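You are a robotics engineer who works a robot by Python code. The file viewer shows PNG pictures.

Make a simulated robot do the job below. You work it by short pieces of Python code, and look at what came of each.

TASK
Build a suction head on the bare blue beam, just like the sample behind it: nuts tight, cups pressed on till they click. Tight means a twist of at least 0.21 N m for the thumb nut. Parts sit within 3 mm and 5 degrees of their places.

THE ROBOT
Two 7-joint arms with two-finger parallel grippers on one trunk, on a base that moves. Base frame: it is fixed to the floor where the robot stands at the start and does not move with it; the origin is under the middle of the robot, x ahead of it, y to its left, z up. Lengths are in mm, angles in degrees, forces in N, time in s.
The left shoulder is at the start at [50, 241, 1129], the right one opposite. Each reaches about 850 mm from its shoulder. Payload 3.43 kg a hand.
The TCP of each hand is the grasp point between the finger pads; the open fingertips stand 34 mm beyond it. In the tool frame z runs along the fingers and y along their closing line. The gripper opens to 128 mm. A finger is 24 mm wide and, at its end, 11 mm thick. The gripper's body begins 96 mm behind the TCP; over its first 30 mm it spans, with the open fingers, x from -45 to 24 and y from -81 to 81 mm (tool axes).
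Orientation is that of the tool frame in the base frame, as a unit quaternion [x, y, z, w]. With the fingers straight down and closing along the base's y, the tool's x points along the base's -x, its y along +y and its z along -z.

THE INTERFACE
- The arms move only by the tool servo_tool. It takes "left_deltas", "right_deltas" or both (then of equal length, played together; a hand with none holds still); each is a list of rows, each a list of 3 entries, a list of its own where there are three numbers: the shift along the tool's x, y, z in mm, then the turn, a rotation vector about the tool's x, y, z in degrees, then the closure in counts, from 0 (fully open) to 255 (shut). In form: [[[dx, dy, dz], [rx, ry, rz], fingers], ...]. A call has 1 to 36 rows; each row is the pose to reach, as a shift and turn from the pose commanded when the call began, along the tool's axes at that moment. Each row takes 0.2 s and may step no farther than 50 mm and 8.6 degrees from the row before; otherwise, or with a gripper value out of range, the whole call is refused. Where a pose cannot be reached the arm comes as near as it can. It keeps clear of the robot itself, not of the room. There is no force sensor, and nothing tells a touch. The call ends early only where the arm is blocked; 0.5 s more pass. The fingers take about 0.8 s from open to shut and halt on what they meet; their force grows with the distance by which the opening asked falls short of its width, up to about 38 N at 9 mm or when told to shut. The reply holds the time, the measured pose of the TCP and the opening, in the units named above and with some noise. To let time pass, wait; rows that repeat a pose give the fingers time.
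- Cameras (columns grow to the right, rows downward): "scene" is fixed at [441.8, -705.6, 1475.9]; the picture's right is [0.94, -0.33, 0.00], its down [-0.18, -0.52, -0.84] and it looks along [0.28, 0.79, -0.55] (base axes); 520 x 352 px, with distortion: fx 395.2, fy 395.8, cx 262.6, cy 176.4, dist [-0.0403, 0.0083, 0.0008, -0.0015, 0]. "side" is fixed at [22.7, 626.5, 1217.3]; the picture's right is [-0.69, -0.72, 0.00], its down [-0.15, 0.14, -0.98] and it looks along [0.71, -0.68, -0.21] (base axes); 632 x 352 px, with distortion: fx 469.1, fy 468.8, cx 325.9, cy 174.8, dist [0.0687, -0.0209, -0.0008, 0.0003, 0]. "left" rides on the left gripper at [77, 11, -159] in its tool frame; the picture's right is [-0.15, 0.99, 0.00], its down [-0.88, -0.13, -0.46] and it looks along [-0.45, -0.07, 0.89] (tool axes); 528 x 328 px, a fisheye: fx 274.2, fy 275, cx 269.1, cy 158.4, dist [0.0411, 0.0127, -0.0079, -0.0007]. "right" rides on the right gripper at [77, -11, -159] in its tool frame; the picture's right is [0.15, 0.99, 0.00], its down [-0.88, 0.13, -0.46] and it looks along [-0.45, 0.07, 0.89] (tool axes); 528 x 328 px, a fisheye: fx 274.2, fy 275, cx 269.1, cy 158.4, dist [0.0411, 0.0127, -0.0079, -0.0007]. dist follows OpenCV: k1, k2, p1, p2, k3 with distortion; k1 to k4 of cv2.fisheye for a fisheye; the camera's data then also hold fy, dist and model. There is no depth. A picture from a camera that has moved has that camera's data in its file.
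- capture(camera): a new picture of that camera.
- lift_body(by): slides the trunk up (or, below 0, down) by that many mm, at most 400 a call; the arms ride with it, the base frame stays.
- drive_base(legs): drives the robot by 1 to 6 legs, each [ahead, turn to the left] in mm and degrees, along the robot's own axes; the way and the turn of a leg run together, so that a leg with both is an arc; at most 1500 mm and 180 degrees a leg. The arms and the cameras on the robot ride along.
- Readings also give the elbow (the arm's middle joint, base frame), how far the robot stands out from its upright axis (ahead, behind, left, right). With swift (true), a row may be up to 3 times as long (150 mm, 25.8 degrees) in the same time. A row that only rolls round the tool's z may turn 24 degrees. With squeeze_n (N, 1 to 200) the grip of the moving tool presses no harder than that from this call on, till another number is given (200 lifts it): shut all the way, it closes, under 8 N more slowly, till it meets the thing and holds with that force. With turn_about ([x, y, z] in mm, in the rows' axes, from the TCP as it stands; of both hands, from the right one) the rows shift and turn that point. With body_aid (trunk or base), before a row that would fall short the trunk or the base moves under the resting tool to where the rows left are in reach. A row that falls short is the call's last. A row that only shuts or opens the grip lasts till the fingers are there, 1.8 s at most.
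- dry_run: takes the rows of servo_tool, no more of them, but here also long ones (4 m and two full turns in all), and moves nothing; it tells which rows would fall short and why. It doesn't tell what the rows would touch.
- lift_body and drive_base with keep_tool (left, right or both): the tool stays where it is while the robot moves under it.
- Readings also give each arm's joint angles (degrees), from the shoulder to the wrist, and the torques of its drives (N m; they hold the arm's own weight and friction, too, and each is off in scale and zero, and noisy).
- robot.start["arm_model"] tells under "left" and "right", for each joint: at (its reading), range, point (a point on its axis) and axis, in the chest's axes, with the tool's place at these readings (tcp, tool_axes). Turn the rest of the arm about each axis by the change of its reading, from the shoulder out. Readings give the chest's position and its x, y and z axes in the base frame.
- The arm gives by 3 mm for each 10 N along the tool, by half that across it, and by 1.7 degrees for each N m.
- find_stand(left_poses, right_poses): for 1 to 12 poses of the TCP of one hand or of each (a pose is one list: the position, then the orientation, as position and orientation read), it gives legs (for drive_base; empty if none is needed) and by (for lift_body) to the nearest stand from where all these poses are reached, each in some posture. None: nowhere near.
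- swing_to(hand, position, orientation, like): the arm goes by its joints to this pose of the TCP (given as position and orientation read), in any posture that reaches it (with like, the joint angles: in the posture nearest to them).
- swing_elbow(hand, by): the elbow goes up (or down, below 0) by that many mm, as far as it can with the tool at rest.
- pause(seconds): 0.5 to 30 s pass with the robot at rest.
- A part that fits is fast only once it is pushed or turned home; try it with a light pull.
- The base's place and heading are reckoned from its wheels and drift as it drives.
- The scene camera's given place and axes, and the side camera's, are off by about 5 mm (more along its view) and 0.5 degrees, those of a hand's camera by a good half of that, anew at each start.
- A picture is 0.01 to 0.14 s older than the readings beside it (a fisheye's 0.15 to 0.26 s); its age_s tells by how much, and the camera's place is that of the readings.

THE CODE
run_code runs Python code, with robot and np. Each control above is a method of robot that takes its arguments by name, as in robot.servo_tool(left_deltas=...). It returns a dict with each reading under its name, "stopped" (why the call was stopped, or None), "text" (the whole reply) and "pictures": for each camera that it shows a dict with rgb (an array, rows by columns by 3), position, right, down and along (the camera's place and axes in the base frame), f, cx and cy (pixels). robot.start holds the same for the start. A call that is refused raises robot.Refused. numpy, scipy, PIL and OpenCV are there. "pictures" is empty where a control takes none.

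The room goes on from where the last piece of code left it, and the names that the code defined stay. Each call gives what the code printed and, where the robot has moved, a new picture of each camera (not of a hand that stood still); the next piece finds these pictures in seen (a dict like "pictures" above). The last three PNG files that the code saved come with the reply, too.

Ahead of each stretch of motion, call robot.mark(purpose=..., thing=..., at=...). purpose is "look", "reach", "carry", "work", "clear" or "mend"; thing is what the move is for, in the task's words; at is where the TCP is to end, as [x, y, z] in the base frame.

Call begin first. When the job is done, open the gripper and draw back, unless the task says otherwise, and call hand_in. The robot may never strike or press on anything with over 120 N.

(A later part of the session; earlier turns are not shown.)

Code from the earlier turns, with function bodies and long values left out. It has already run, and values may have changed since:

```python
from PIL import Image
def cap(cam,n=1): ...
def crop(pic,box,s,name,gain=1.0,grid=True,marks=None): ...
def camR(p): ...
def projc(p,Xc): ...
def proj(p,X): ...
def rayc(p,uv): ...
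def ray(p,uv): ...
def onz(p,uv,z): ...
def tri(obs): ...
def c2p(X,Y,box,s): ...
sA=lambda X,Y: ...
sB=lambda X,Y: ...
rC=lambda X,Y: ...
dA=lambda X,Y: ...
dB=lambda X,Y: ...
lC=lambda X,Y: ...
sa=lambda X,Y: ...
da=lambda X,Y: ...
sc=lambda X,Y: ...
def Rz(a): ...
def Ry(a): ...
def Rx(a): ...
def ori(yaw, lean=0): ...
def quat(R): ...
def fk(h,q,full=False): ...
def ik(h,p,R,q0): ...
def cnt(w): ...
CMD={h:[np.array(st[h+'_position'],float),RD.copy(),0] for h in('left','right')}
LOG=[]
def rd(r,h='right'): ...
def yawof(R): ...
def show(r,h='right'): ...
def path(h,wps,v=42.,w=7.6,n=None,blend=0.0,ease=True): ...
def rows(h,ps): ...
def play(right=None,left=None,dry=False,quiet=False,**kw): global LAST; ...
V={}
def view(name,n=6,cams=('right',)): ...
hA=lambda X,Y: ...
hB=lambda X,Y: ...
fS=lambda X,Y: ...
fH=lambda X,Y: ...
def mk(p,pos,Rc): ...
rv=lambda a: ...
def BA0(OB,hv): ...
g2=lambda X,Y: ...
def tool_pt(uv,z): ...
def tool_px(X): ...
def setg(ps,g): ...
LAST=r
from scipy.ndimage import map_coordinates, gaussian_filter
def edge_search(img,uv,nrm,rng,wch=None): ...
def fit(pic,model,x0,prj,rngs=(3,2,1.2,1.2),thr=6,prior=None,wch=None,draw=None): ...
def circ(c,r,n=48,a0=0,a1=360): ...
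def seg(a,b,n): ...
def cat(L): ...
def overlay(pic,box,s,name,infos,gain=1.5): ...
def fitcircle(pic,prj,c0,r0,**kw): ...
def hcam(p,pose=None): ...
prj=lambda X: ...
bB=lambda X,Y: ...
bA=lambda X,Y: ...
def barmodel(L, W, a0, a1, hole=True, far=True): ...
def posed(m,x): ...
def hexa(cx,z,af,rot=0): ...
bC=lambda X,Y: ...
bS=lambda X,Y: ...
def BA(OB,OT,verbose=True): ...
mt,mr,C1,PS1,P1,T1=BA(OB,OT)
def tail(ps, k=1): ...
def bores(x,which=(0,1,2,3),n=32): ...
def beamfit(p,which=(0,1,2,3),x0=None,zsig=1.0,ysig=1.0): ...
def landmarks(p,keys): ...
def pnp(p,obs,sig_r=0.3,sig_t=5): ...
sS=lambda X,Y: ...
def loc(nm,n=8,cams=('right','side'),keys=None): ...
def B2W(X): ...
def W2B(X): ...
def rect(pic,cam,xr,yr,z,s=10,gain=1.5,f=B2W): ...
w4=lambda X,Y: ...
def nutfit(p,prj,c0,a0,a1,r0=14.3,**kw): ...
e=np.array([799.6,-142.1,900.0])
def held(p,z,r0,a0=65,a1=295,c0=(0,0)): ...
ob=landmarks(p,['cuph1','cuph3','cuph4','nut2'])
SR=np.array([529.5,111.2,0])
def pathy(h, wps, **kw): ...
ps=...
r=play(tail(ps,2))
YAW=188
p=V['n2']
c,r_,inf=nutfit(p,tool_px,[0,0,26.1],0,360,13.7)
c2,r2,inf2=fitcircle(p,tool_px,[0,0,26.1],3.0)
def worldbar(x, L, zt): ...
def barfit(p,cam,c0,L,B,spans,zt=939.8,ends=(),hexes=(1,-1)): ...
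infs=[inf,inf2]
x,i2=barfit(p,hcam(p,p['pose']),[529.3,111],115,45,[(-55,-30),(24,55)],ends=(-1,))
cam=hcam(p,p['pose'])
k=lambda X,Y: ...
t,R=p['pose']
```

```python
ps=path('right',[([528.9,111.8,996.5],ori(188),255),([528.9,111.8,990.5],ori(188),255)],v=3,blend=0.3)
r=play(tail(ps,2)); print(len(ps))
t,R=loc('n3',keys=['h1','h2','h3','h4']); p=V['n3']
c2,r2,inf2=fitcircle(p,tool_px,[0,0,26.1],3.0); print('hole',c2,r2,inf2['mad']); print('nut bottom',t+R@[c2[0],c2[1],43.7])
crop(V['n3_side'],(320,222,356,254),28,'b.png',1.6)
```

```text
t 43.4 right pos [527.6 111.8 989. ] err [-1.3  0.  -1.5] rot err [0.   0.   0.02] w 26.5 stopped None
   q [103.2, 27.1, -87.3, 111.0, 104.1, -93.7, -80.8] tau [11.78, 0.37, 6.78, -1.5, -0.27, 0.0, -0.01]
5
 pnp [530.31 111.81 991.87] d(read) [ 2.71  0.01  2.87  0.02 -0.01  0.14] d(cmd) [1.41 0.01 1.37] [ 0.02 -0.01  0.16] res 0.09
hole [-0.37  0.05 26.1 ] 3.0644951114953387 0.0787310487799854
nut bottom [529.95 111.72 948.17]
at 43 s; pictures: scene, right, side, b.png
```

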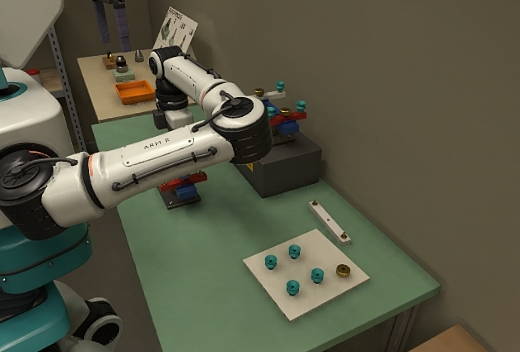

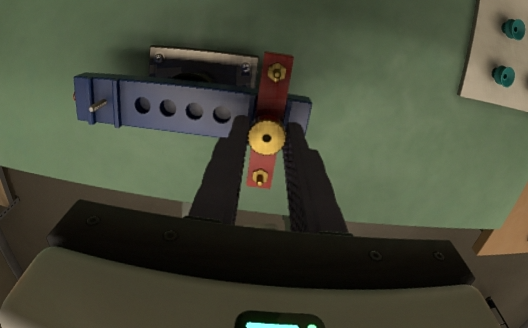

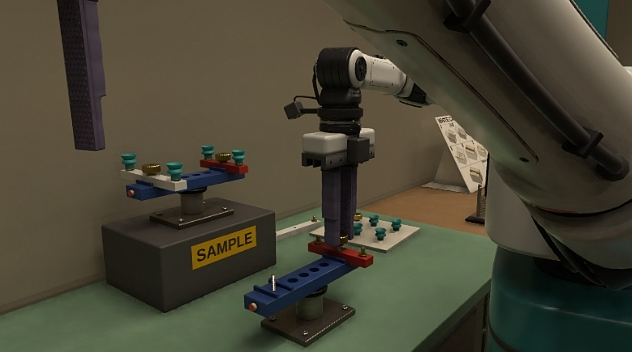

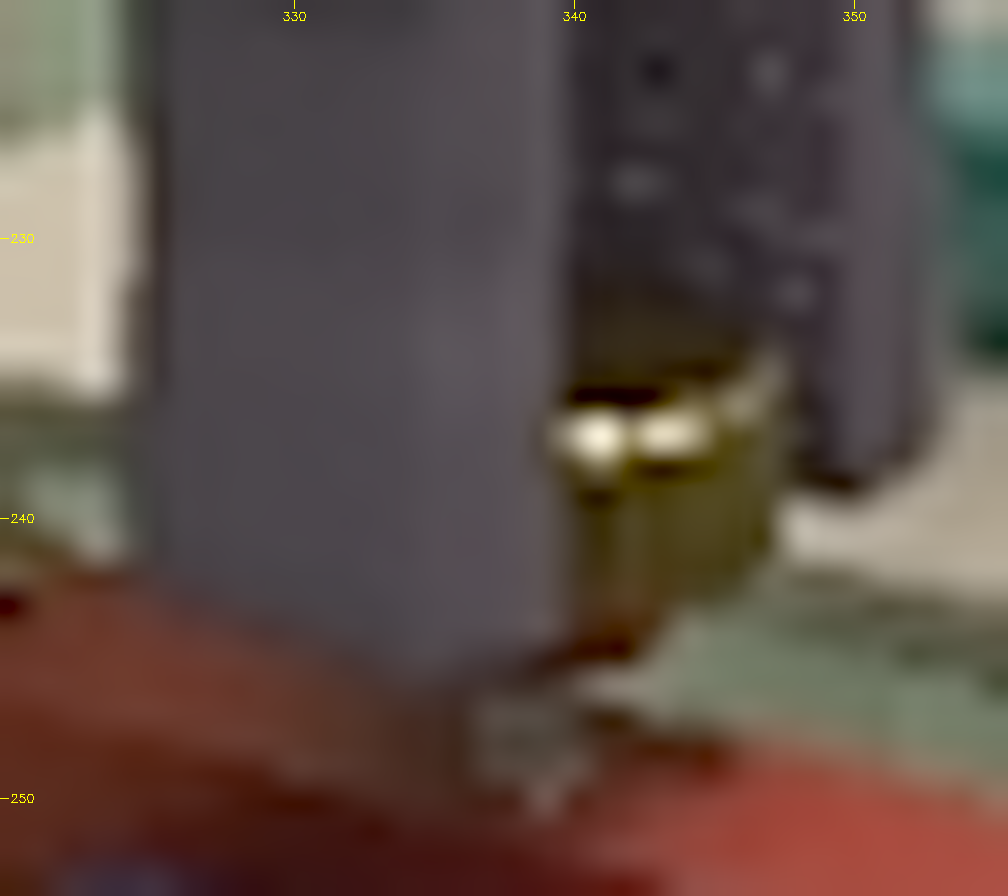

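```python
robot.mark(purpose='work',thing='thumb nut',at=[528.5,111.4,987])
ps=path('right',[([528.5,111.4,987.3],ori(188),255)],v=2)
r=play(tail(ps,1)); print(len(ps))
t,R=loc('n4',keys=['h1','h2','h3','h4']); p=V['n4']
c2,r2,inf2=fitcircle(p,tool_px,[0,0,26.1],3.0); print('hole',c2,r2,inf2['mad']); print('nut bottom',t+R@[c2[0],c2[1],43.7])
crop(V['n4_side'],(320,222,356,254),28,'b.png',1.6)
```

```text
t 44.5 right pos [527.9 110.7 986.2] err [-0.6 -0.7 -1.1] rot err [0.   0.   0.02] w 26.3 stopped None
   q [104.2, 27.2, -88.5, 111.2, 104.7, -92.8, -81.0] tau [11.85, 0.16, 6.72, -1.36, -0.44, 0.34, 0.04]
4
 pnp [530.08 111.38 988.35] d(read) [ 2.18  0.68  2.15  0.03 -0.01  0.16] d(cmd) [ 1.58 -0.02  1.05] [ 0.03 -0.01  0.18] res 0.09
hole [-0.52  0.1  26.1 ] 3.0942402180815254 0.11879760939995038
nut bottom [529.59 111.22 944.65]
at 45 s; pictures: scene, right, side, b.png
```

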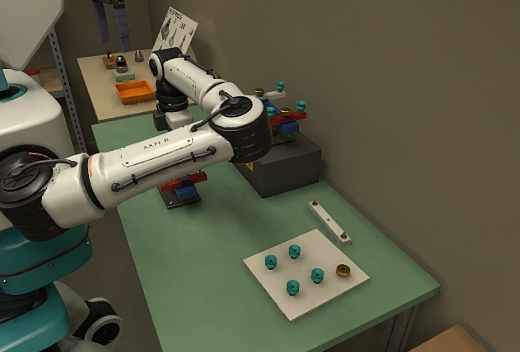

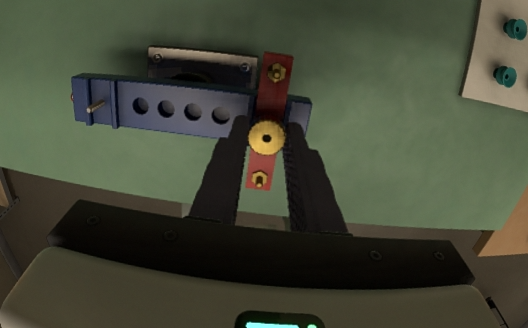

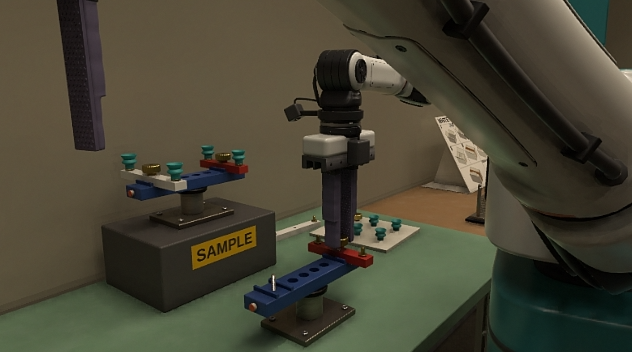

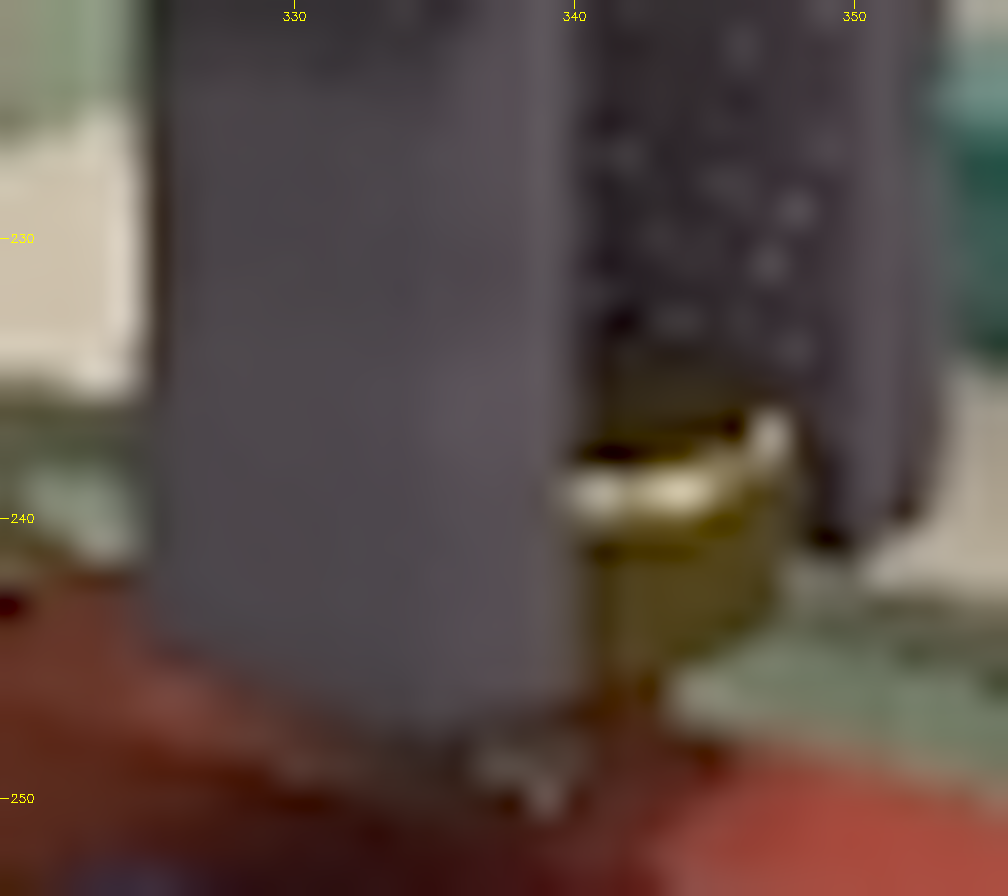

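```python
def rolls(p,y0,y1,g,step=23.5,soft=True):
    n=int(np.ceil(abs(y1-y0)/step+(0.5 if soft else 0))); w=np.ones(n)
    if soft and n>2: w[-1]=0.5
    ys=y0+(y1-y0)*np.cumsum(w)/w.sum()
    return [(np.array(p,float),ori(y),g) for y in ys]
e=np.array([528.9,111.1,985.0])
ps=[(e,ori(181),255)]+rolls(e,181,-58,255)
play(ps,dry=True)
r=play(tail(ps,1)); YAW=-58; print(len(ps), [l for l in r['text'].split('\n') if 'allow' in l])
t,R=loc('n5',keys=['h1','h2','h3','h4']); p=V['n5']
crop(V['n5_side'],(315,222,365,260),22,'b.png',1.6)
```

```text
right hand would fall short: row 9, 10, 11, 12 (row 9: joint 6, 7 at its end (1 is at the shoulder); short by 1.0 mm and 76.0 degrees; another posture of the arm reaches the last pose; with body_aid the robot looks for a place from which the rows are in reach)
t 47.3 right pos [528.9 110.3 985.6] err [ 0.  -0.8  0.6] rot err [-0.16 -0.04 -0.41] w 26.1 stopped None
   q [126.3, 23.2, -113.4, 111.1, 119.5, -73.0, 157.3] tau [9.76, -0.19, 5.23, -1.95, 0.16, 0.51, 0.06]
12 ["right joints allow a turn about the tool's z of: [40.0, -340.0]"]
 pnp [528.9  111.79 987.06] d(read) [-0.    1.49  1.46 -0.11 -0.01  3.65] d(cmd) [-0.    0.69  2.06] [-0.26 -0.06  3.24] res 0.07
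at 47 s; pictures: scene, right, side, b.png
```

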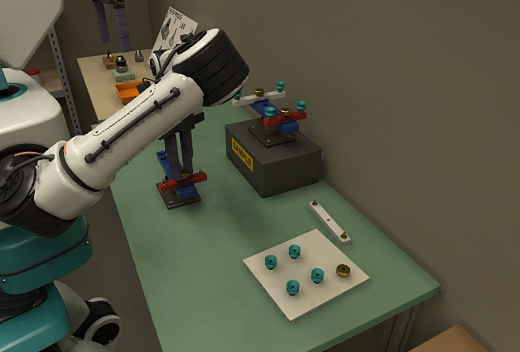

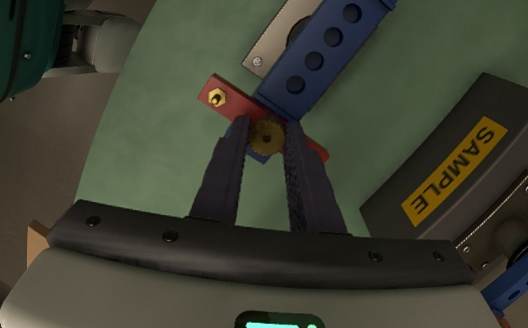

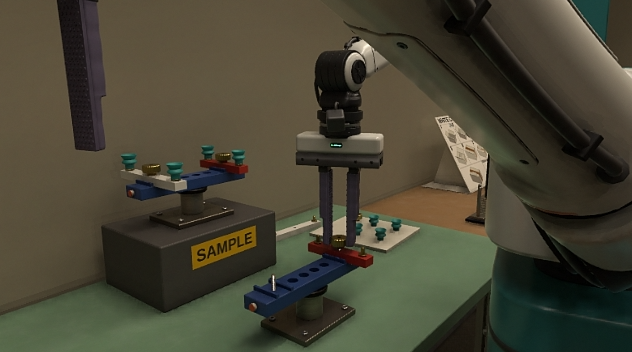

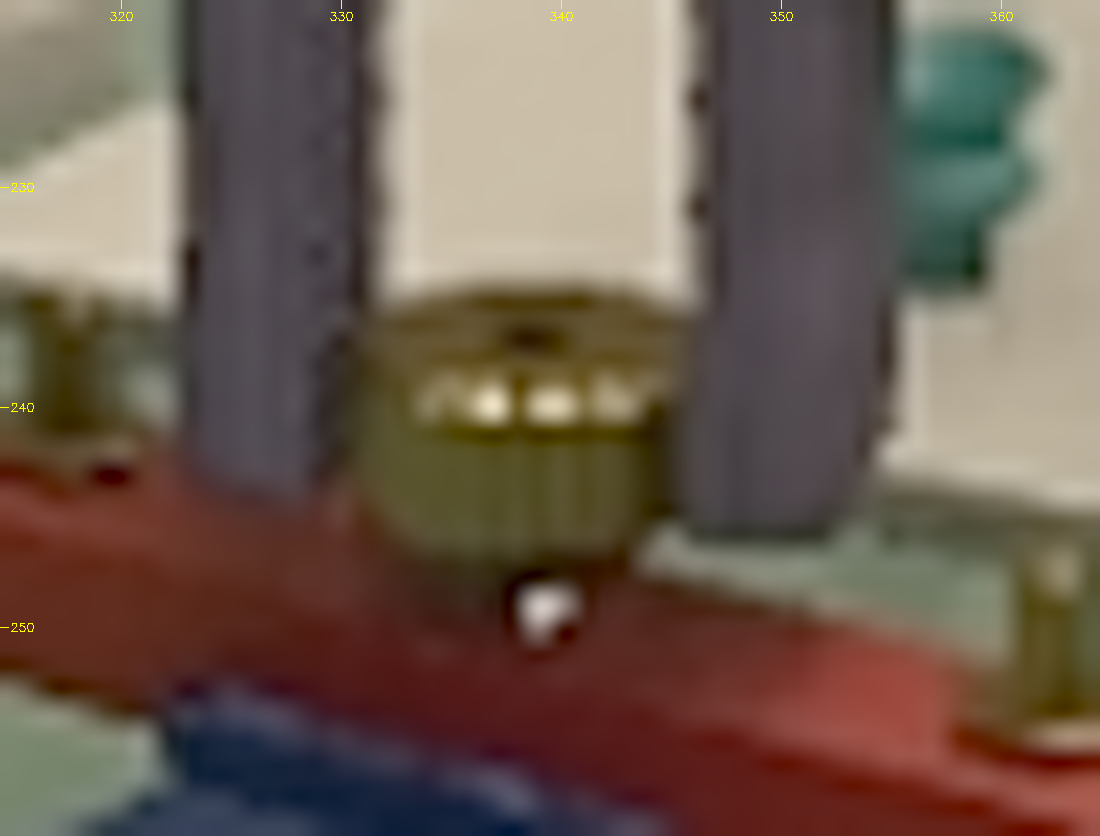

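```python
def stroke(e,yhi,ylo,dz=0.,gopen=cnt(35),tl=2,squeeze=None):
    """open, wind back, grip, turn clockwise; pure rolls, unwrapped"""
    global YAW,LAST
    p0,R0,_=CMD['right']; e=np.array(e,float); d=(R0.T@(e-p0)).tolist(); Z=[0,0,0]; rr=[]
    def ys(a,b,step=23.8):
        n=int(np.ceil(abs(b-a)/step+0.5)); w=np.ones(n); w[-1]=0.5
        return a+(b-a)*np.cumsum(w)/w.sum()
    rr.append([Z,Z,gopen])
    y=YAW
    if np.linalg.norm(d)>1e-6: y+=8; rr.append([d,[0,0,-(y-YAW)],gopen])
    for v in ys(y,yhi): rr.append([d,[0,0,-(v-YAW)],gopen])
    rr.append([d,[0,0,-(yhi-YAW)],255])
    for v in ys(yhi,ylo): rr.append([d,[0,0,-(v-YAW)],255])
    rr+= [rr[-1]]*tl
    kw={} if squeeze is None else dict(squeeze_n=squeeze)
    r=robot.servo_tool(right_deltas=rr,**kw); LAST=r; CMD['right']=[e,ori(ylo),255]; YAW=ylo
    LOG.append(({k:v for k,v in r.items() if k!='pictures'},[e,ori(ylo),255])); print(len(rr),'rows'); show(r); return r
def nutz(nm,xy,z0):
    # height of the nut's top from its bore in the side picture
    p=V[nm+'_side']; u=proj(C1['side'],[xy[0],xy[1],z0])[0]
    return u
r=stroke([528.9,111.1,985.6],245,-50)
t,R=loc('n6',keys=['h1','h2','h3','h4']); p=V['n6']
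Image.fromarray(np.hstack([crop(V[k+'_side'],(322,226,356,258),16,None,1.6) for k in('n5','n6')])).save('b.png')
crop(p,(190,60,340,190),7,'a.png',1.5)
```

```text
31 rows
t 55.1 right pos [528.3 111.6 983.9] err [-0.6  0.5 -1.7] rot err [-0.05 -0.1  -0.16] w 27.3 stopped None
   q [124.8, 23.6, -111.7, 111.1, 118.1, -74.3, 150.0] tau [10.99, 0.52, 6.07, -3.3, -0.41, 0.52, 0.03]
 pnp [528.81 111.92 985.1 ] d(read) [ 0.51  0.32  1.2  -0.14 -0.02  0.23] d(cmd) [-0.09  0.82 -0.5 ] [-0.19 -0.13  0.07] res 0.07
at 55 s; pictures: scene, right, side, b.png, a.png
```

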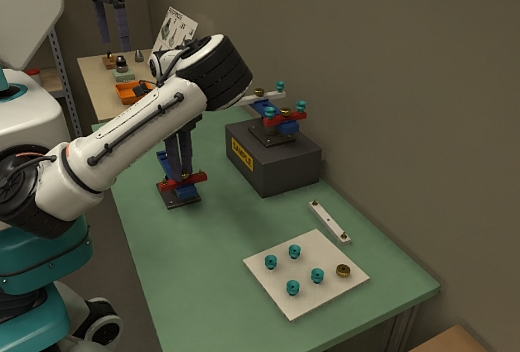

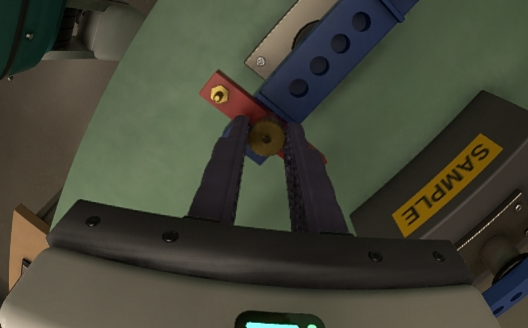

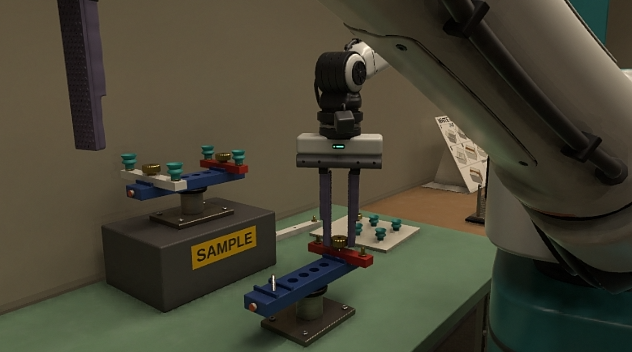

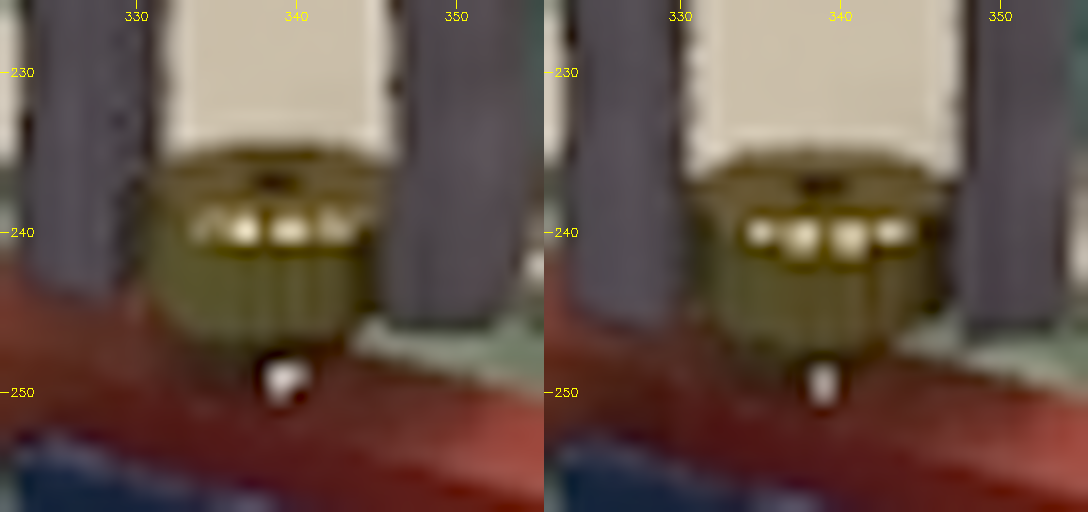

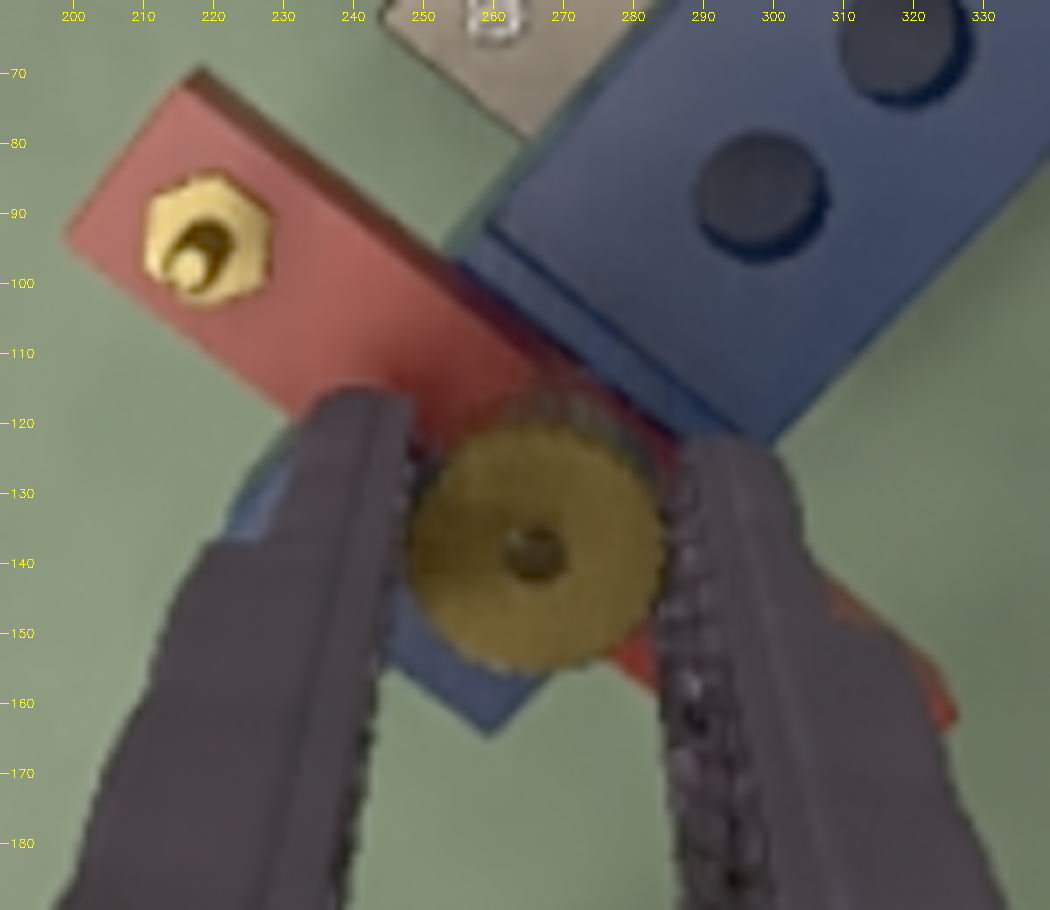

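```python
def nuttop(nm,xy,z0=960):
    p=V[nm+'_side']; cam=C1['side']; az=np.degrees(np.arctan2(xy[1]-cam['position'][1],xy[0]-cam['position'][0]))
    x,inf=fit(p,lambda x:circ([xy[0],xy[1],x[0]],13.4,24,az-45,az+45),[z0],lambda X:proj(cam,X),rngs=(2.5,1.5,1))
    # bore: darkest spot
    u=proj(cam,[xy[0],xy[1],x[0]])[0]; g=p['rgbf'].sum(2); vs=np.arange(-1.5,1.5,0.05)
    prof=np.mean([map_coordinates(g,[u[1]+vs,np.full(len(vs),u[0]+d)],order=3) for d in(-.7,0,.7)],0); v=u[1]+vs[prof.argmin()]
    zs=np.linspace(x[0]-4,x[0]+4,81); vv=proj(cam,np.c_[np.full(81,xy[0]),np.full(81,xy[1]),zs])[:,1]
    print(nm,'far rim z',x[0].round(2),'mad',round(inf['mad'],2),'bore z',round(float(np.interp(v,vv[::-1],zs[::-1])),2)); return x[0]
for k in('n5','n6'): nuttop(k,(529.5,111.2))
for k in ('n5','n6'):
    p=V[k]; cam=hcam(p,p['pose']); c2,r2,inf2=fitcircle(p,tool_px,[0,0,25],3.0); u=tool_px(c2)[0]
    zs=np.arange(955,965,0.1); X=np.array([onz(cam,u,z) for z in zs]); i=np.linalg.norm(X[:,:2]-[529.5,111.2],axis=1).argmin(); print(k,X[i],r2,inf2['mad'])
print(P1['nutR'][2]-P1['Rcorner'][2],P1['nutW'][2]-P1['Wcorner'][2],P1['nut1'][2]-P1['matFL'][2])
```

```text
n5 far rim z 959.91 mad 0.07 bore z 960.08
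n6 far rim z 959.36 mad 0.03 bore z 959.87
n5 [529.46 111.17 960.7 ] 3.1645100042083545 0.06241930847143173
n6 [529.44 111.17 959.8 ] 3.1987309940412296 0.06213099192808626
17.43334512853471 17.502993444752974 17.633309278766433
at 55 s; pictures: none, as the robot has not moved
```

```python
z=984.9
for i in range(3):
    r=stroke([528.9,111.0,z],250,-55,tl=0); z-=0.85
    view('n7_%d'%i,4,('side',)); nuttop('n7_%d'%i,(529.5,111.2),958)
    if abs(r['right_joint torques'][6])>0.15 or r['stopped']: break
```

```text
30 rows
t 63.3 right pos [528.8 110.2 981.5] err [-0.1 -0.8 -3.4] rot err [ 0.06  0.36 -0.18] w 27.0 stopped None
   q [124.4, 23.9, -111.9, 111.2, 118.0, -73.8, 155.0] tau [12.87, 1.15, 5.9, -3.66, -0.61, -0.2, 0.06]
n7_0 far rim z 958.4 mad 0.05 bore z 958.4
30 rows
t 71.2 right pos [529.4 110.5 982.3] err [ 0.5  -0.5  -1.75] rot err [ 0.05 -0.15 -0.03] w 26.2 stopped None
   q [124.1, 24.0, -111.6, 111.6, 117.2, -74.0, 155.4] tau [11.44, 0.14, 5.81, -2.52, -0.17, -0.14, 0.01]
n7_1 far rim z 957.68 mad 0.09 bore z 958.11
30 rows
t 79.5 right pos [528.  110.5 980.4] err [-0.9 -0.5 -2.8] rot err [ 0.21  0.15 -0.03] w 27.3 stopped None
   q [123.3, 24.2, -110.8, 111.4, 116.9, -74.6, 155.4] tau [11.58, 0.59, 6.58, -2.85, 0.11, -0.13, -0.06]
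n7_2 far rim z 956.73 mad 0.06 bore z 956.73
at 80 s; pictures: scene, right, side
```

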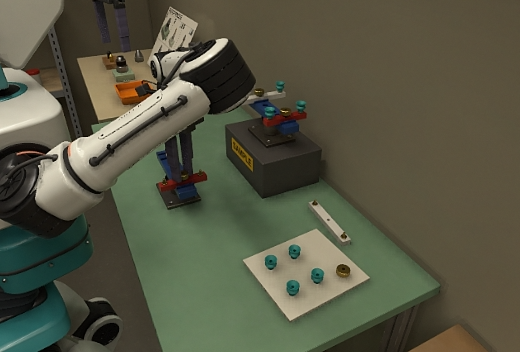

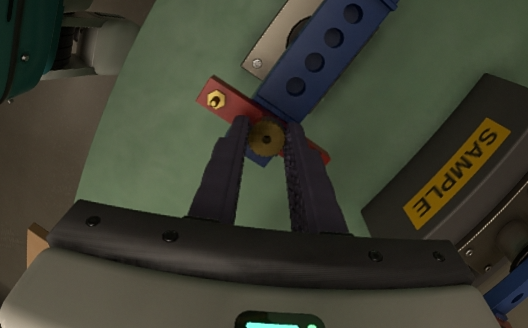

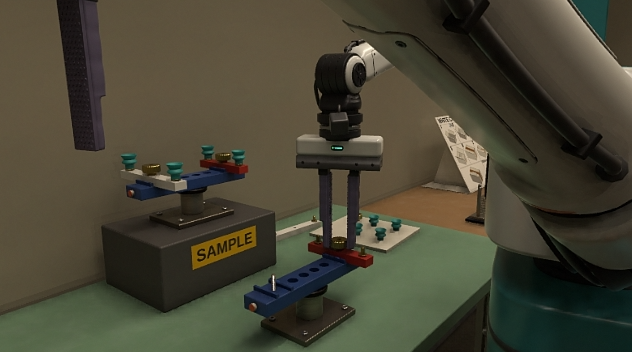

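```python
view('n7',10,('side','right'))
Image.fromarray(np.hstack([crop(V[k+'_side'],(322,226,356,258),16,None,2.0) for k in('n6','n7')])).save('b.png')
p=V['n7']; cam=hcam(p,(p['tcp'][0],rv([0,0,4])@p['tcp'][1])); p['cam']=cam
crop(p,(190,60,340,190),7,'a.png',1.7)
```

```text
at 80 s; pictures: b.png, a.png
```

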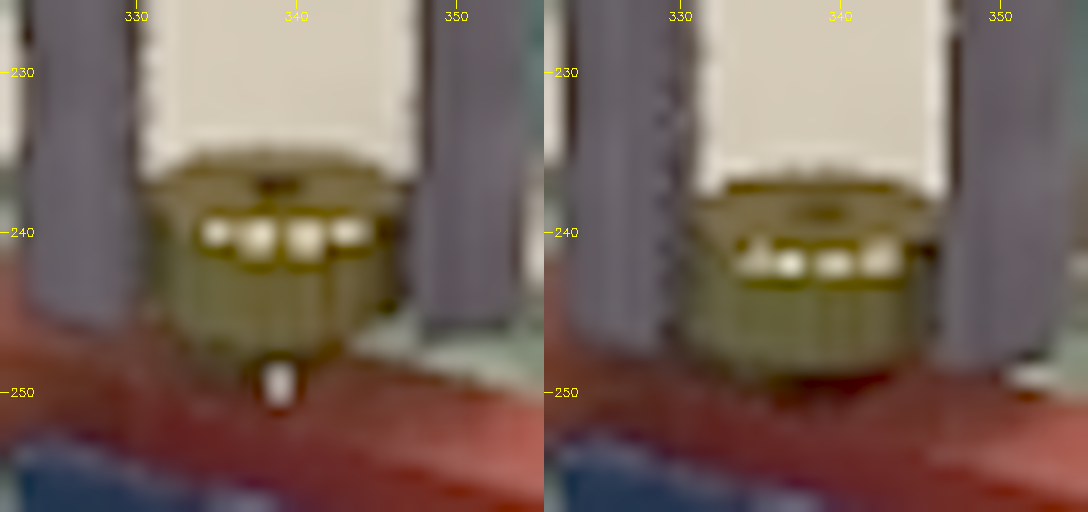

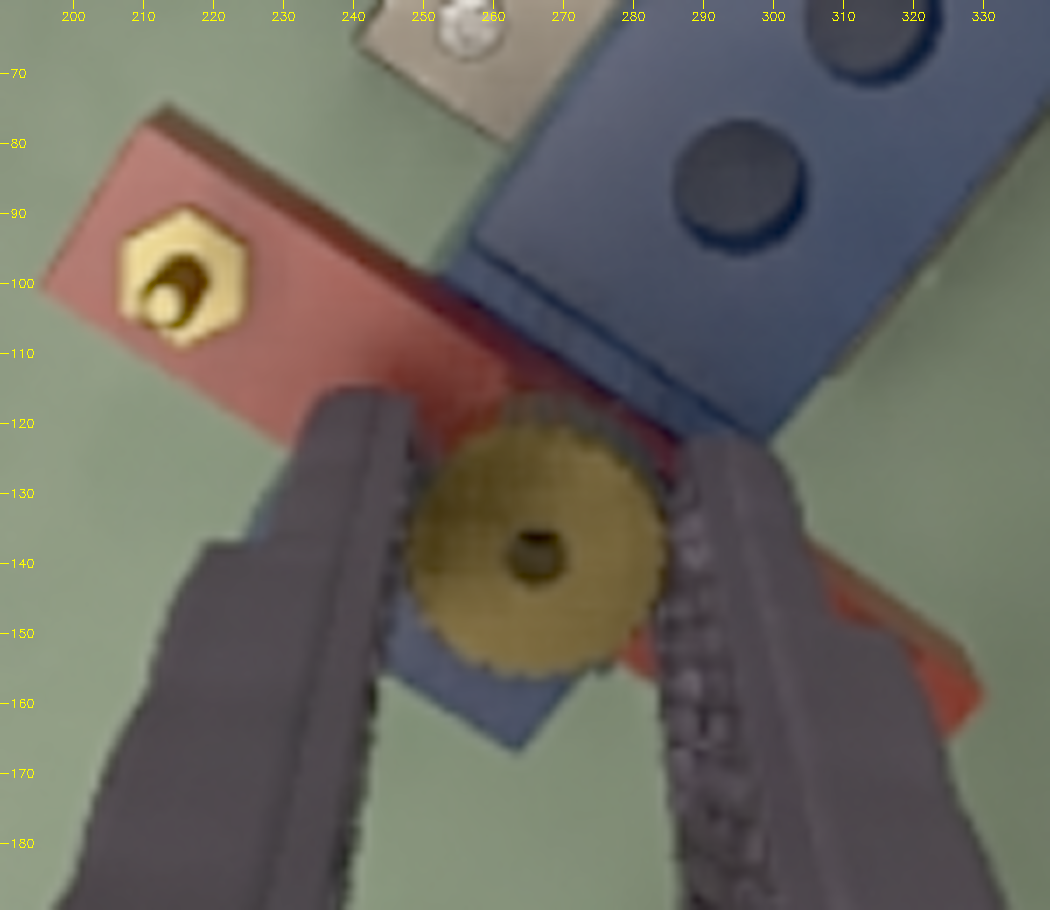

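```python
def turn(d,step=23.5,tl=0):
    global YAW,LAST
    n=int(np.ceil(abs(d)/step)); rr=[[[0,0,0],[0,0,d*(i+1)/n],255] for i in range(n)]; rr+=[rr[-1]]*tl
    r=robot.servo_tool(right_deltas=rr); LAST=r; YAW-=d; CMD['right'][1]=ori(YAW)
    LOG.append(({k:v for k,v in r.items() if k!='pictures'},[CMD['right'][0].copy(),ori(YAW),255])); show(r); return r
r=stroke([528.9,111.0,982.6],200,155,tl=0)
while abs(r['right_joint torques'][6])<0.15 and YAW>-15 and not r['stopped']:
    r=turn(45)
print(YAW)
view('n8',6,('side','right')); nuttop('n8',(529.5,111.2),957)
```

```text
17 rows
t 84.9 right pos [529.1 111.3 981.5] err [ 0.2  0.3 -1.1] rot err [ 0.    0.   -0.18] w 27.2 stopped None
   q [103.5, 27.1, -89.3, 111.4, 103.7, -92.1, -47.8] tau [12.08, -0.7, 6.62, -2.11, -0.48, 0.41, 0.13]
t 86.1 right pos [528.8 110.9 982.5] err [-0.1 -0.1 -0.1] rot err [ 0.29  0.22 -0.21] w 27.1 stopped None
   q [107.8, 27.3, -93.6, 111.2, 106.6, -88.4, -3.9] tau [11.78, 0.24, 6.6, -3.01, -0.93, 0.18, 0.09]
t 87.1 right pos [529.2 111.8 981.7] err [ 0.3  0.8 -0.9] rot err [ 0.47 -0.11 -0.16] w 26.1 stopped None
   q [111.0, 27.0, -97.2, 111.5, 108.1, -85.4, 40.3] tau [11.24, 0.81, 6.16, -1.03, 0.16, -0.47, -0.06]
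t 88.2 right pos [528.3 110.9 981.5] err [-0.6 -0.1 -1.1] rot err [ 0.02 -0.11  0.04] w 26.5 stopped None
   q [115.3, 26.3, -101.6, 111.4, 111.0, -82.2, 83.9] tau [10.98, -0.24, 6.58, -2.64, 0.01, 0.34, 0.1]
t 89.2 right pos [528.2 111.1 981.2] err [-0.7  0.1 -1.4] rot err [-0.29  0.3   0.18] w 27.2 stopped None
   q [119.7, 25.0, -107.1, 111.2, 114.4, -77.8, 126.8] tau [11.54, 0.24, 6.21, -2.81, -0.5, 0.43, 0.16]
-25
n8 far rim z 956.74 mad 0.07 bore z 956.83
at 89 s; pictures: scene, right, side
```

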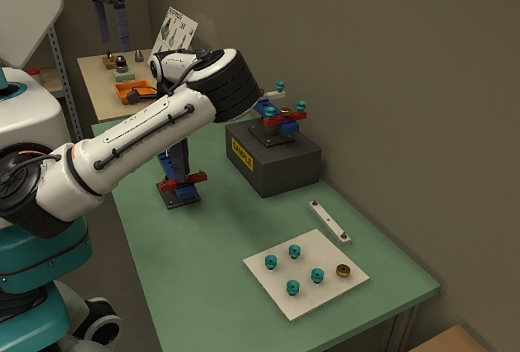

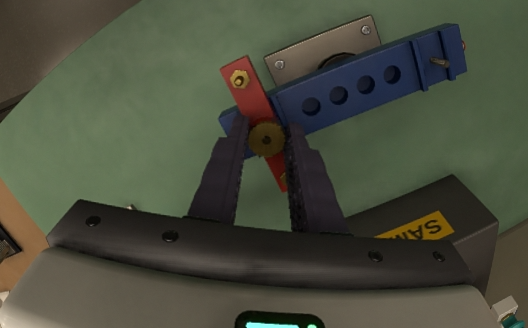

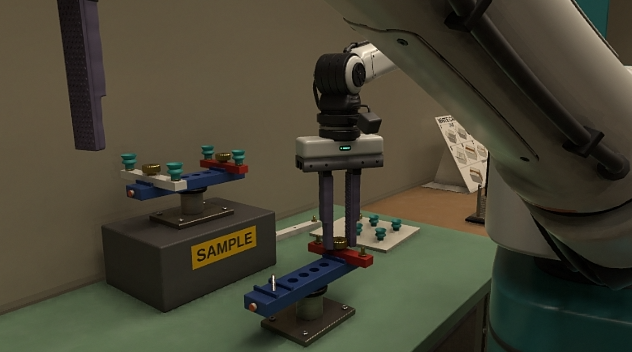

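```python
def knurl(p,z=25.5):
    c,r_,inf=fitcircle(p,tool_px,[-0.5,0,z],3.1); a=np.radians(np.arange(110,250,0.5)); best=[]
    g=p['rgbf'].sum(2); prof=0
    for rr in(13.0,13.4,13.8):
        uv=tool_px(c+rr*np.c_[np.cos(a),np.sin(a),0*a]); prof=prof+map_coordinates(g,[uv[:,1],uv[:,0]],order=3)
    prof=prof-gaussian_filter(prof,14); w=np.hanning(len(a))
    F={n:(prof*w*np.exp(-1j*n*a)).sum() for n in range(16,45)}; n=max(F,key=lambda k:abs(F[k]))
    return n,{m:(round(float(-np.degrees(np.angle(F[m]))/m),2),round(abs(F[m]))) for m in sorted({n,24,28,30})}
for k in('n1','n2','n6','n7','n8'): print(k,knurl(V[k]))
rr=[[[0,0,0],[0,0,0],255]]+[[[0,0,0],[0,0,a],255] for a in(4,8,11,13,14.5,15.5)]
r=robot.servo_tool(right_deltas=rr,squeeze_n=200); LAST=r; YAW-=15.5; CMD['right'][1]=ori(YAW); show(r)
view('n9',8,('side','right')); nuttop('n9',(529.5,111.2),957); print(knurl(V['n9']))
Image.fromarray(np.hstack([crop(V[k],(240,108,295,165),10,None,1.7) for k in('n8','n9')])).save('b.png')
```

```text
n1 (23, {23: (0.84, 4447), 24: (-7.04, 4266), 28: (6.28, 610), 30: (4.01, 231)})
n2 (25, {24: (0.68, 2782), 25: (-6.38, 3483), 28: (0.04, 368), 30: (-4.35, 1499)})
n6 (24, {24: (-5.36, 3125), 28: (-5.7, 1017), 30: (-4.58, 277)})
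n7 (25, {24: (6.84, 1846), 25: (-0.42, 1848), 28: (-5.82, 724), 30: (-4.21, 163)})
n8 (19, {19: (-6.51, 3060), 24: (4.83, 3017), 28: (4.63, 1232), 30: (5.1, 246)})
t 91.0 right pos [528.2 111.  981.3] err [-0.7  0.  -1.3] rot err [ 0.04  0.11 -0.21] w 26.6 stopped None
   q [121.1, 24.9, -108.5, 111.5, 115.1, -76.4, 142.3] tau [12.58, 0.49, 6.35, -2.98, -0.09, 0.03, 0.09]
n9 far rim z 956.72 mad 0.06 bore z 956.81
(21, {21: (5.93, 1985), 24: (-4.89, 1723), 28: (-6.19, 743), 30: (-5.81, 494)})
at 91 s; pictures: scene, right, side, b.png
```

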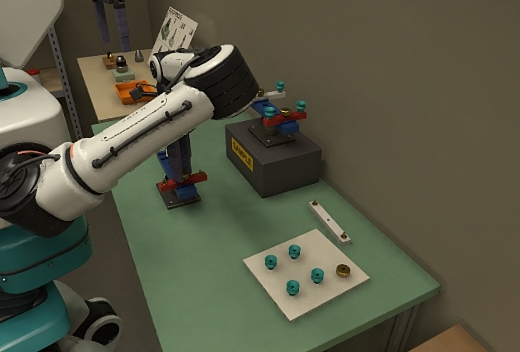

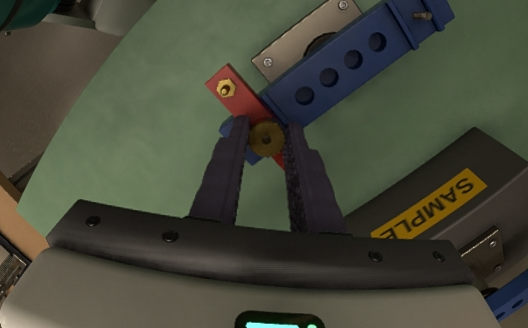

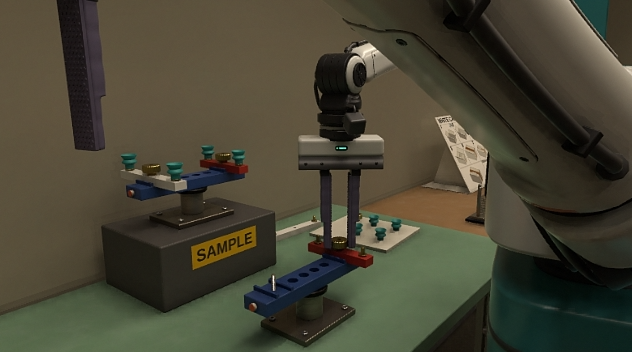

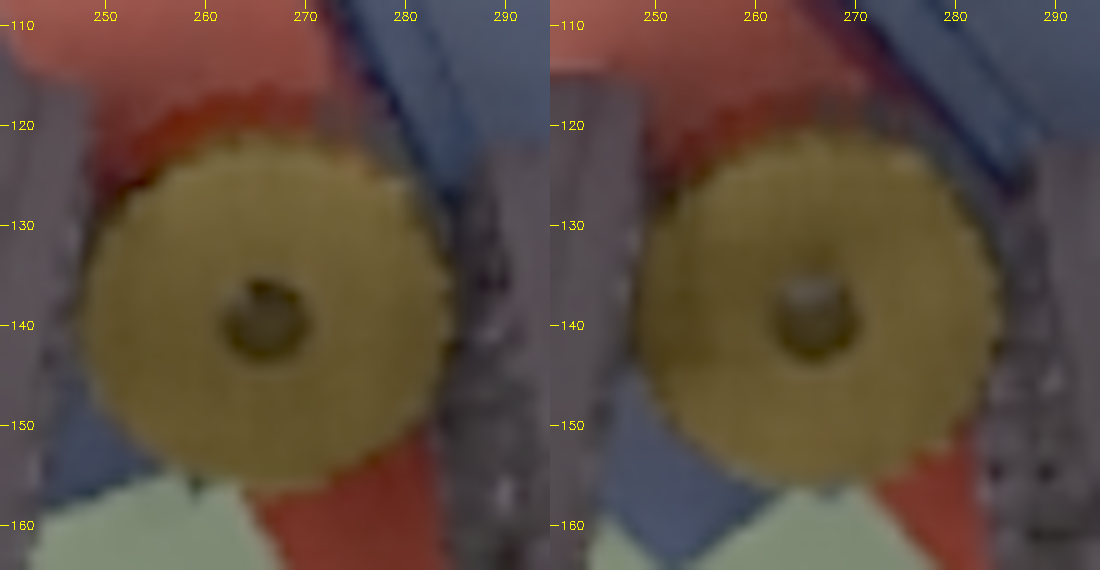

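```python
def slow(angles):
    global YAW,LAST
    rr=[[[0,0,0],[0,0,a],255] for a in angles]
    r=robot.servo_tool(right_deltas=rr); LAST=r; YAW-=angles[-1]; CMD['right'][1]=ori(YAW); show(r); return r
r=slow([4,8,11])
view('n10',6,('right',))
r=slow([3,6])
view('n11',8,('right','side')); nuttop('n11',(529.5,111.2),957)
for k in('n8','n9','n10','n11'):
    p=V[k]
    for dy in ([0,3,6] if k!='n9' else [0]):
        p['cam']=hcam(p,(p['tcp'][0],rv([0,0,dy])@p['tcp'][1])); ob=landmarks(p,['h2','h3','h4'])
        if len(ob)==3: break
    t,R=pnp(p,ob,sig_r=0.3) if len(ob)==3 else p['tcp']; print(k,'yaw',round(yawof(R),2),knurl(p))
```

```text
t 92.3 right pos [528.2 111.2 981.4] err [-0.7  0.2 -1.2] rot err [ 0.1  -0.05  0.68] w 25.9 stopped None
   q [122.0, 24.5, -109.5, 111.5, 115.8, -75.6, 152.1] tau [11.49, 0.65, 5.37, -2.36, -0.14, 0.06, 0.52]
t 93.1 right pos [528.2 111.  981.4] err [-0.7  0.  -1.2] rot err [0.21 0.15 0.88] w 25.7 stopped None
   q [123.7, 24.2, -111.0, 111.5, 117.0, -74.3, 157.2] tau [11.1, 0.43, 5.0, -2.68, 0.35, -0.19, 0.66]
n11 far rim z 956.75 mad 0.1 bore z 956.83
 pnp [528.37 111.93 982.41] d(read) [ 0.17  0.83  1.21 -0.07 -0.01  0.11] d(cmd) [-0.53  0.93 -0.19] [-0.36  0.29  0.29] res 0.05
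n8 yaw -24.71 (19, {19: (-6.51, 3060), 24: (4.83, 3017), 28: (4.63, 1232), 30: (5.1, 246)})
 pnp [528.33 112.12 982.72] d(read) [ 0.13  1.12  1.42 -0.11 -0.02  0.83] d(cmd) [-0.57  1.12  0.12] [-0.07  0.09  0.62] res 0.05
n9 yaw -39.88 (21, {21: (5.93, 1985), 24: (-4.89, 1723), 28: (-6.19, 743), 30: (-5.81, 494)})
 pnp [528.41 112.21 982.8 ] d(read) [ 0.21  1.01  1.4  -0.03 -0.01  0.18] d(cmd) [-0.49  1.21  0.2 ] [ 0.08 -0.06  0.86] res 0.04
n10 yaw -50.64 (20, {20: (-4.54, 1843), 24: (2.85, 610), 28: (1.38, 886), 30: (0.65, 555)})
 pnp [528.52 112.31 983.22] d(read) [ 0.32  1.31  1.82 -0.12 -0.02  1.19] d(cmd) [-0.38  1.31  0.62] [0.09 0.13 2.07] res 0.1
n11 yaw -55.43 (25, {24: (-2.15, 1516), 25: (4.75, 1581), 28: (-1.74, 501), 30: (2.35, 662)})
at 93 s; pictures: scene, right, side
```

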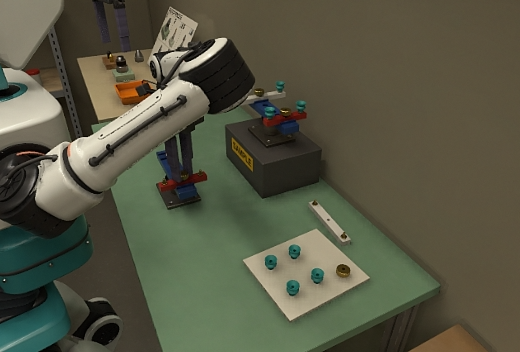

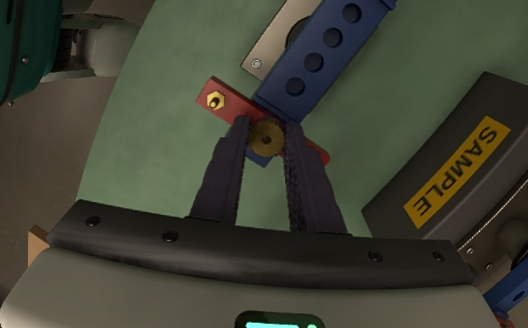

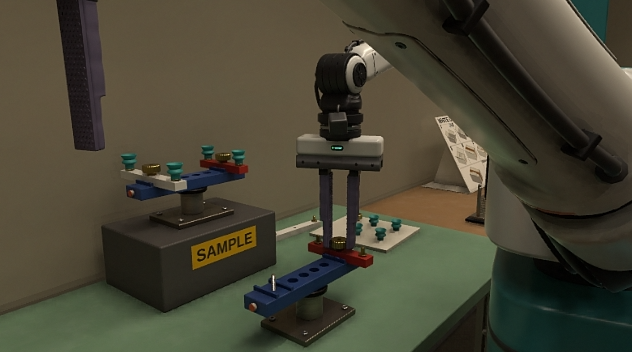

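```python
view('n11',8,('scene','side'))
crop(V['n11_scene'],(300,192,360,252),16,'a.png',1.4)
crop(V['n11_side'],(268,208,328,244),16,'b.png',1.4)
cam=hcam(V['n0'],V['n0']['pose']); c,r_,inf=fitcircle(V['n0'],lambda X:proj(cam,X),onz(cam,(261.5,212.5),862.1),3.7); print(c,r_,inf['mad']); WH=c
cam=hcam(V['w2'],V['w2']['tcp']); k=lambda X,Y:c2p(X,Y,(180,0),4)
b=onz(cam,[k(954,676),k(343,564)],875.4); print(b,np.degrees(np.arctan2(*(b[0]-b[1])[1::-1])),np.linalg.norm(b[0]-b[1]))
```

```text
[843.11 -58.05 862.1 ] 3.343064950264159 0.06680997471038
[[ 837.48    6.54  875.4 ]
 [ 848.93 -124.15  875.4 ]] 95.00821857688354 131.1939065228745
at 93 s; pictures: a.png, b.png
```

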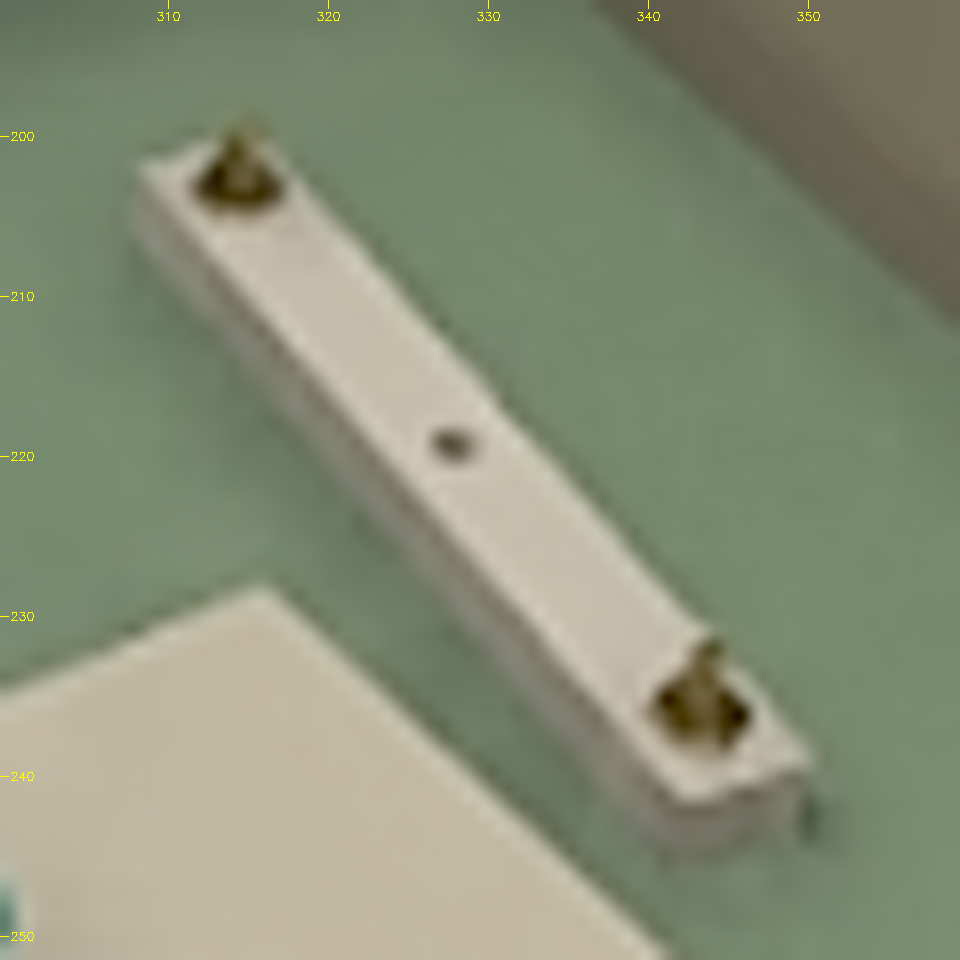

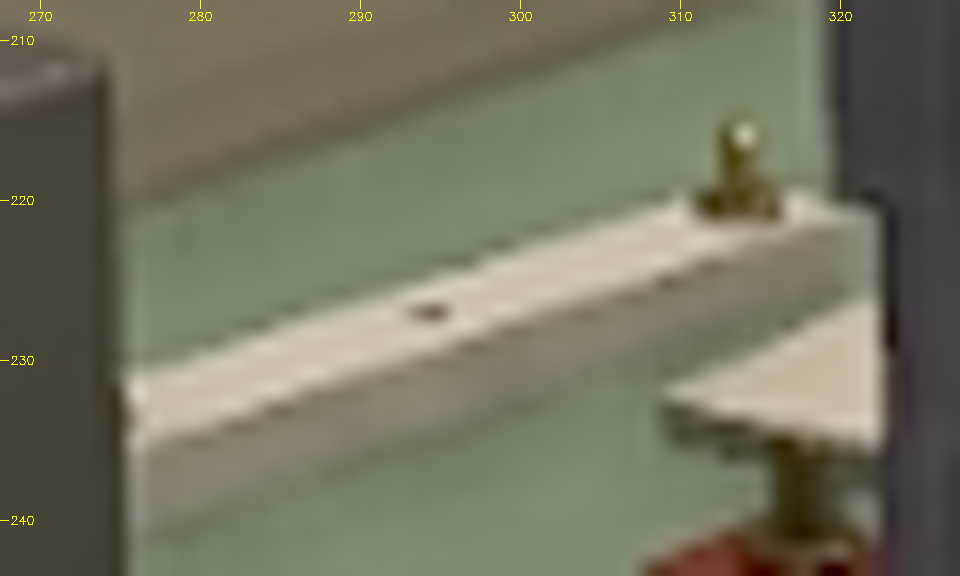

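```python
k=lambda X,Y:c2p(X,Y,(300,192),16)
b=onz(C1['scene'],[k(239,184),k(702,712)],864); ang=np.degrees(np.arctan2(*(b[0]-b[1])[1::-1])); print(b,ang,np.linalg.norm(b[0]-b[1]))
print(tri([(C1['scene'],k(452,445)),(C1['side'],c2p(429,313,(268,208),16))]))
yw=-85.3; c=CMD['right'][0]; g=cnt(40)
ps=[(c,ori(YAW),g)]+setg(pathy('right',[(c+[0,0,36],YAW,g),([680,-45,990],-70,g),([835,-58,935],yw,g),([843,-58,918],yw,g)],v=40,blend=0.7),g)
print(len(ps)); a=robot.dry_run(right_deltas=rows('right',ps))['text']; print(a)
if 'every row' in a:
    robot.mark(purpose='reach',thing='white bar',at=[843,-58,891])
    r=play(tail(ps,2),squeeze_n=25); YAW=yw
    p=view('w3',8,('right','side')); crop(p,(160,10,400,230),4.5,'a.png',1.3)
```

```text
[[ 838.54    8.18  864.  ]
 [ 847.93 -126.07  864.  ]] 94.00074227567163 134.57211444376964
(array([842.87, -58.3 , 861.73]), [[0.0, -0.1], [0.1, 0.1]])
14
every row is in reach
t 96.7 right pos [840.3 -55.2 916.1] err [-2.7  2.8 -1.9] rot err [-0.09  0.24 -0.24] w 39.8 stopped None
   q [104.9, 34.8, -119.5, 55.0, 112.3, -80.8, 123.2] tau [16.05, -0.82, 4.82, -1.95, -0.19, 0.01, 0.01]
at 97 s; pictures: scene, right, side, a.png
```

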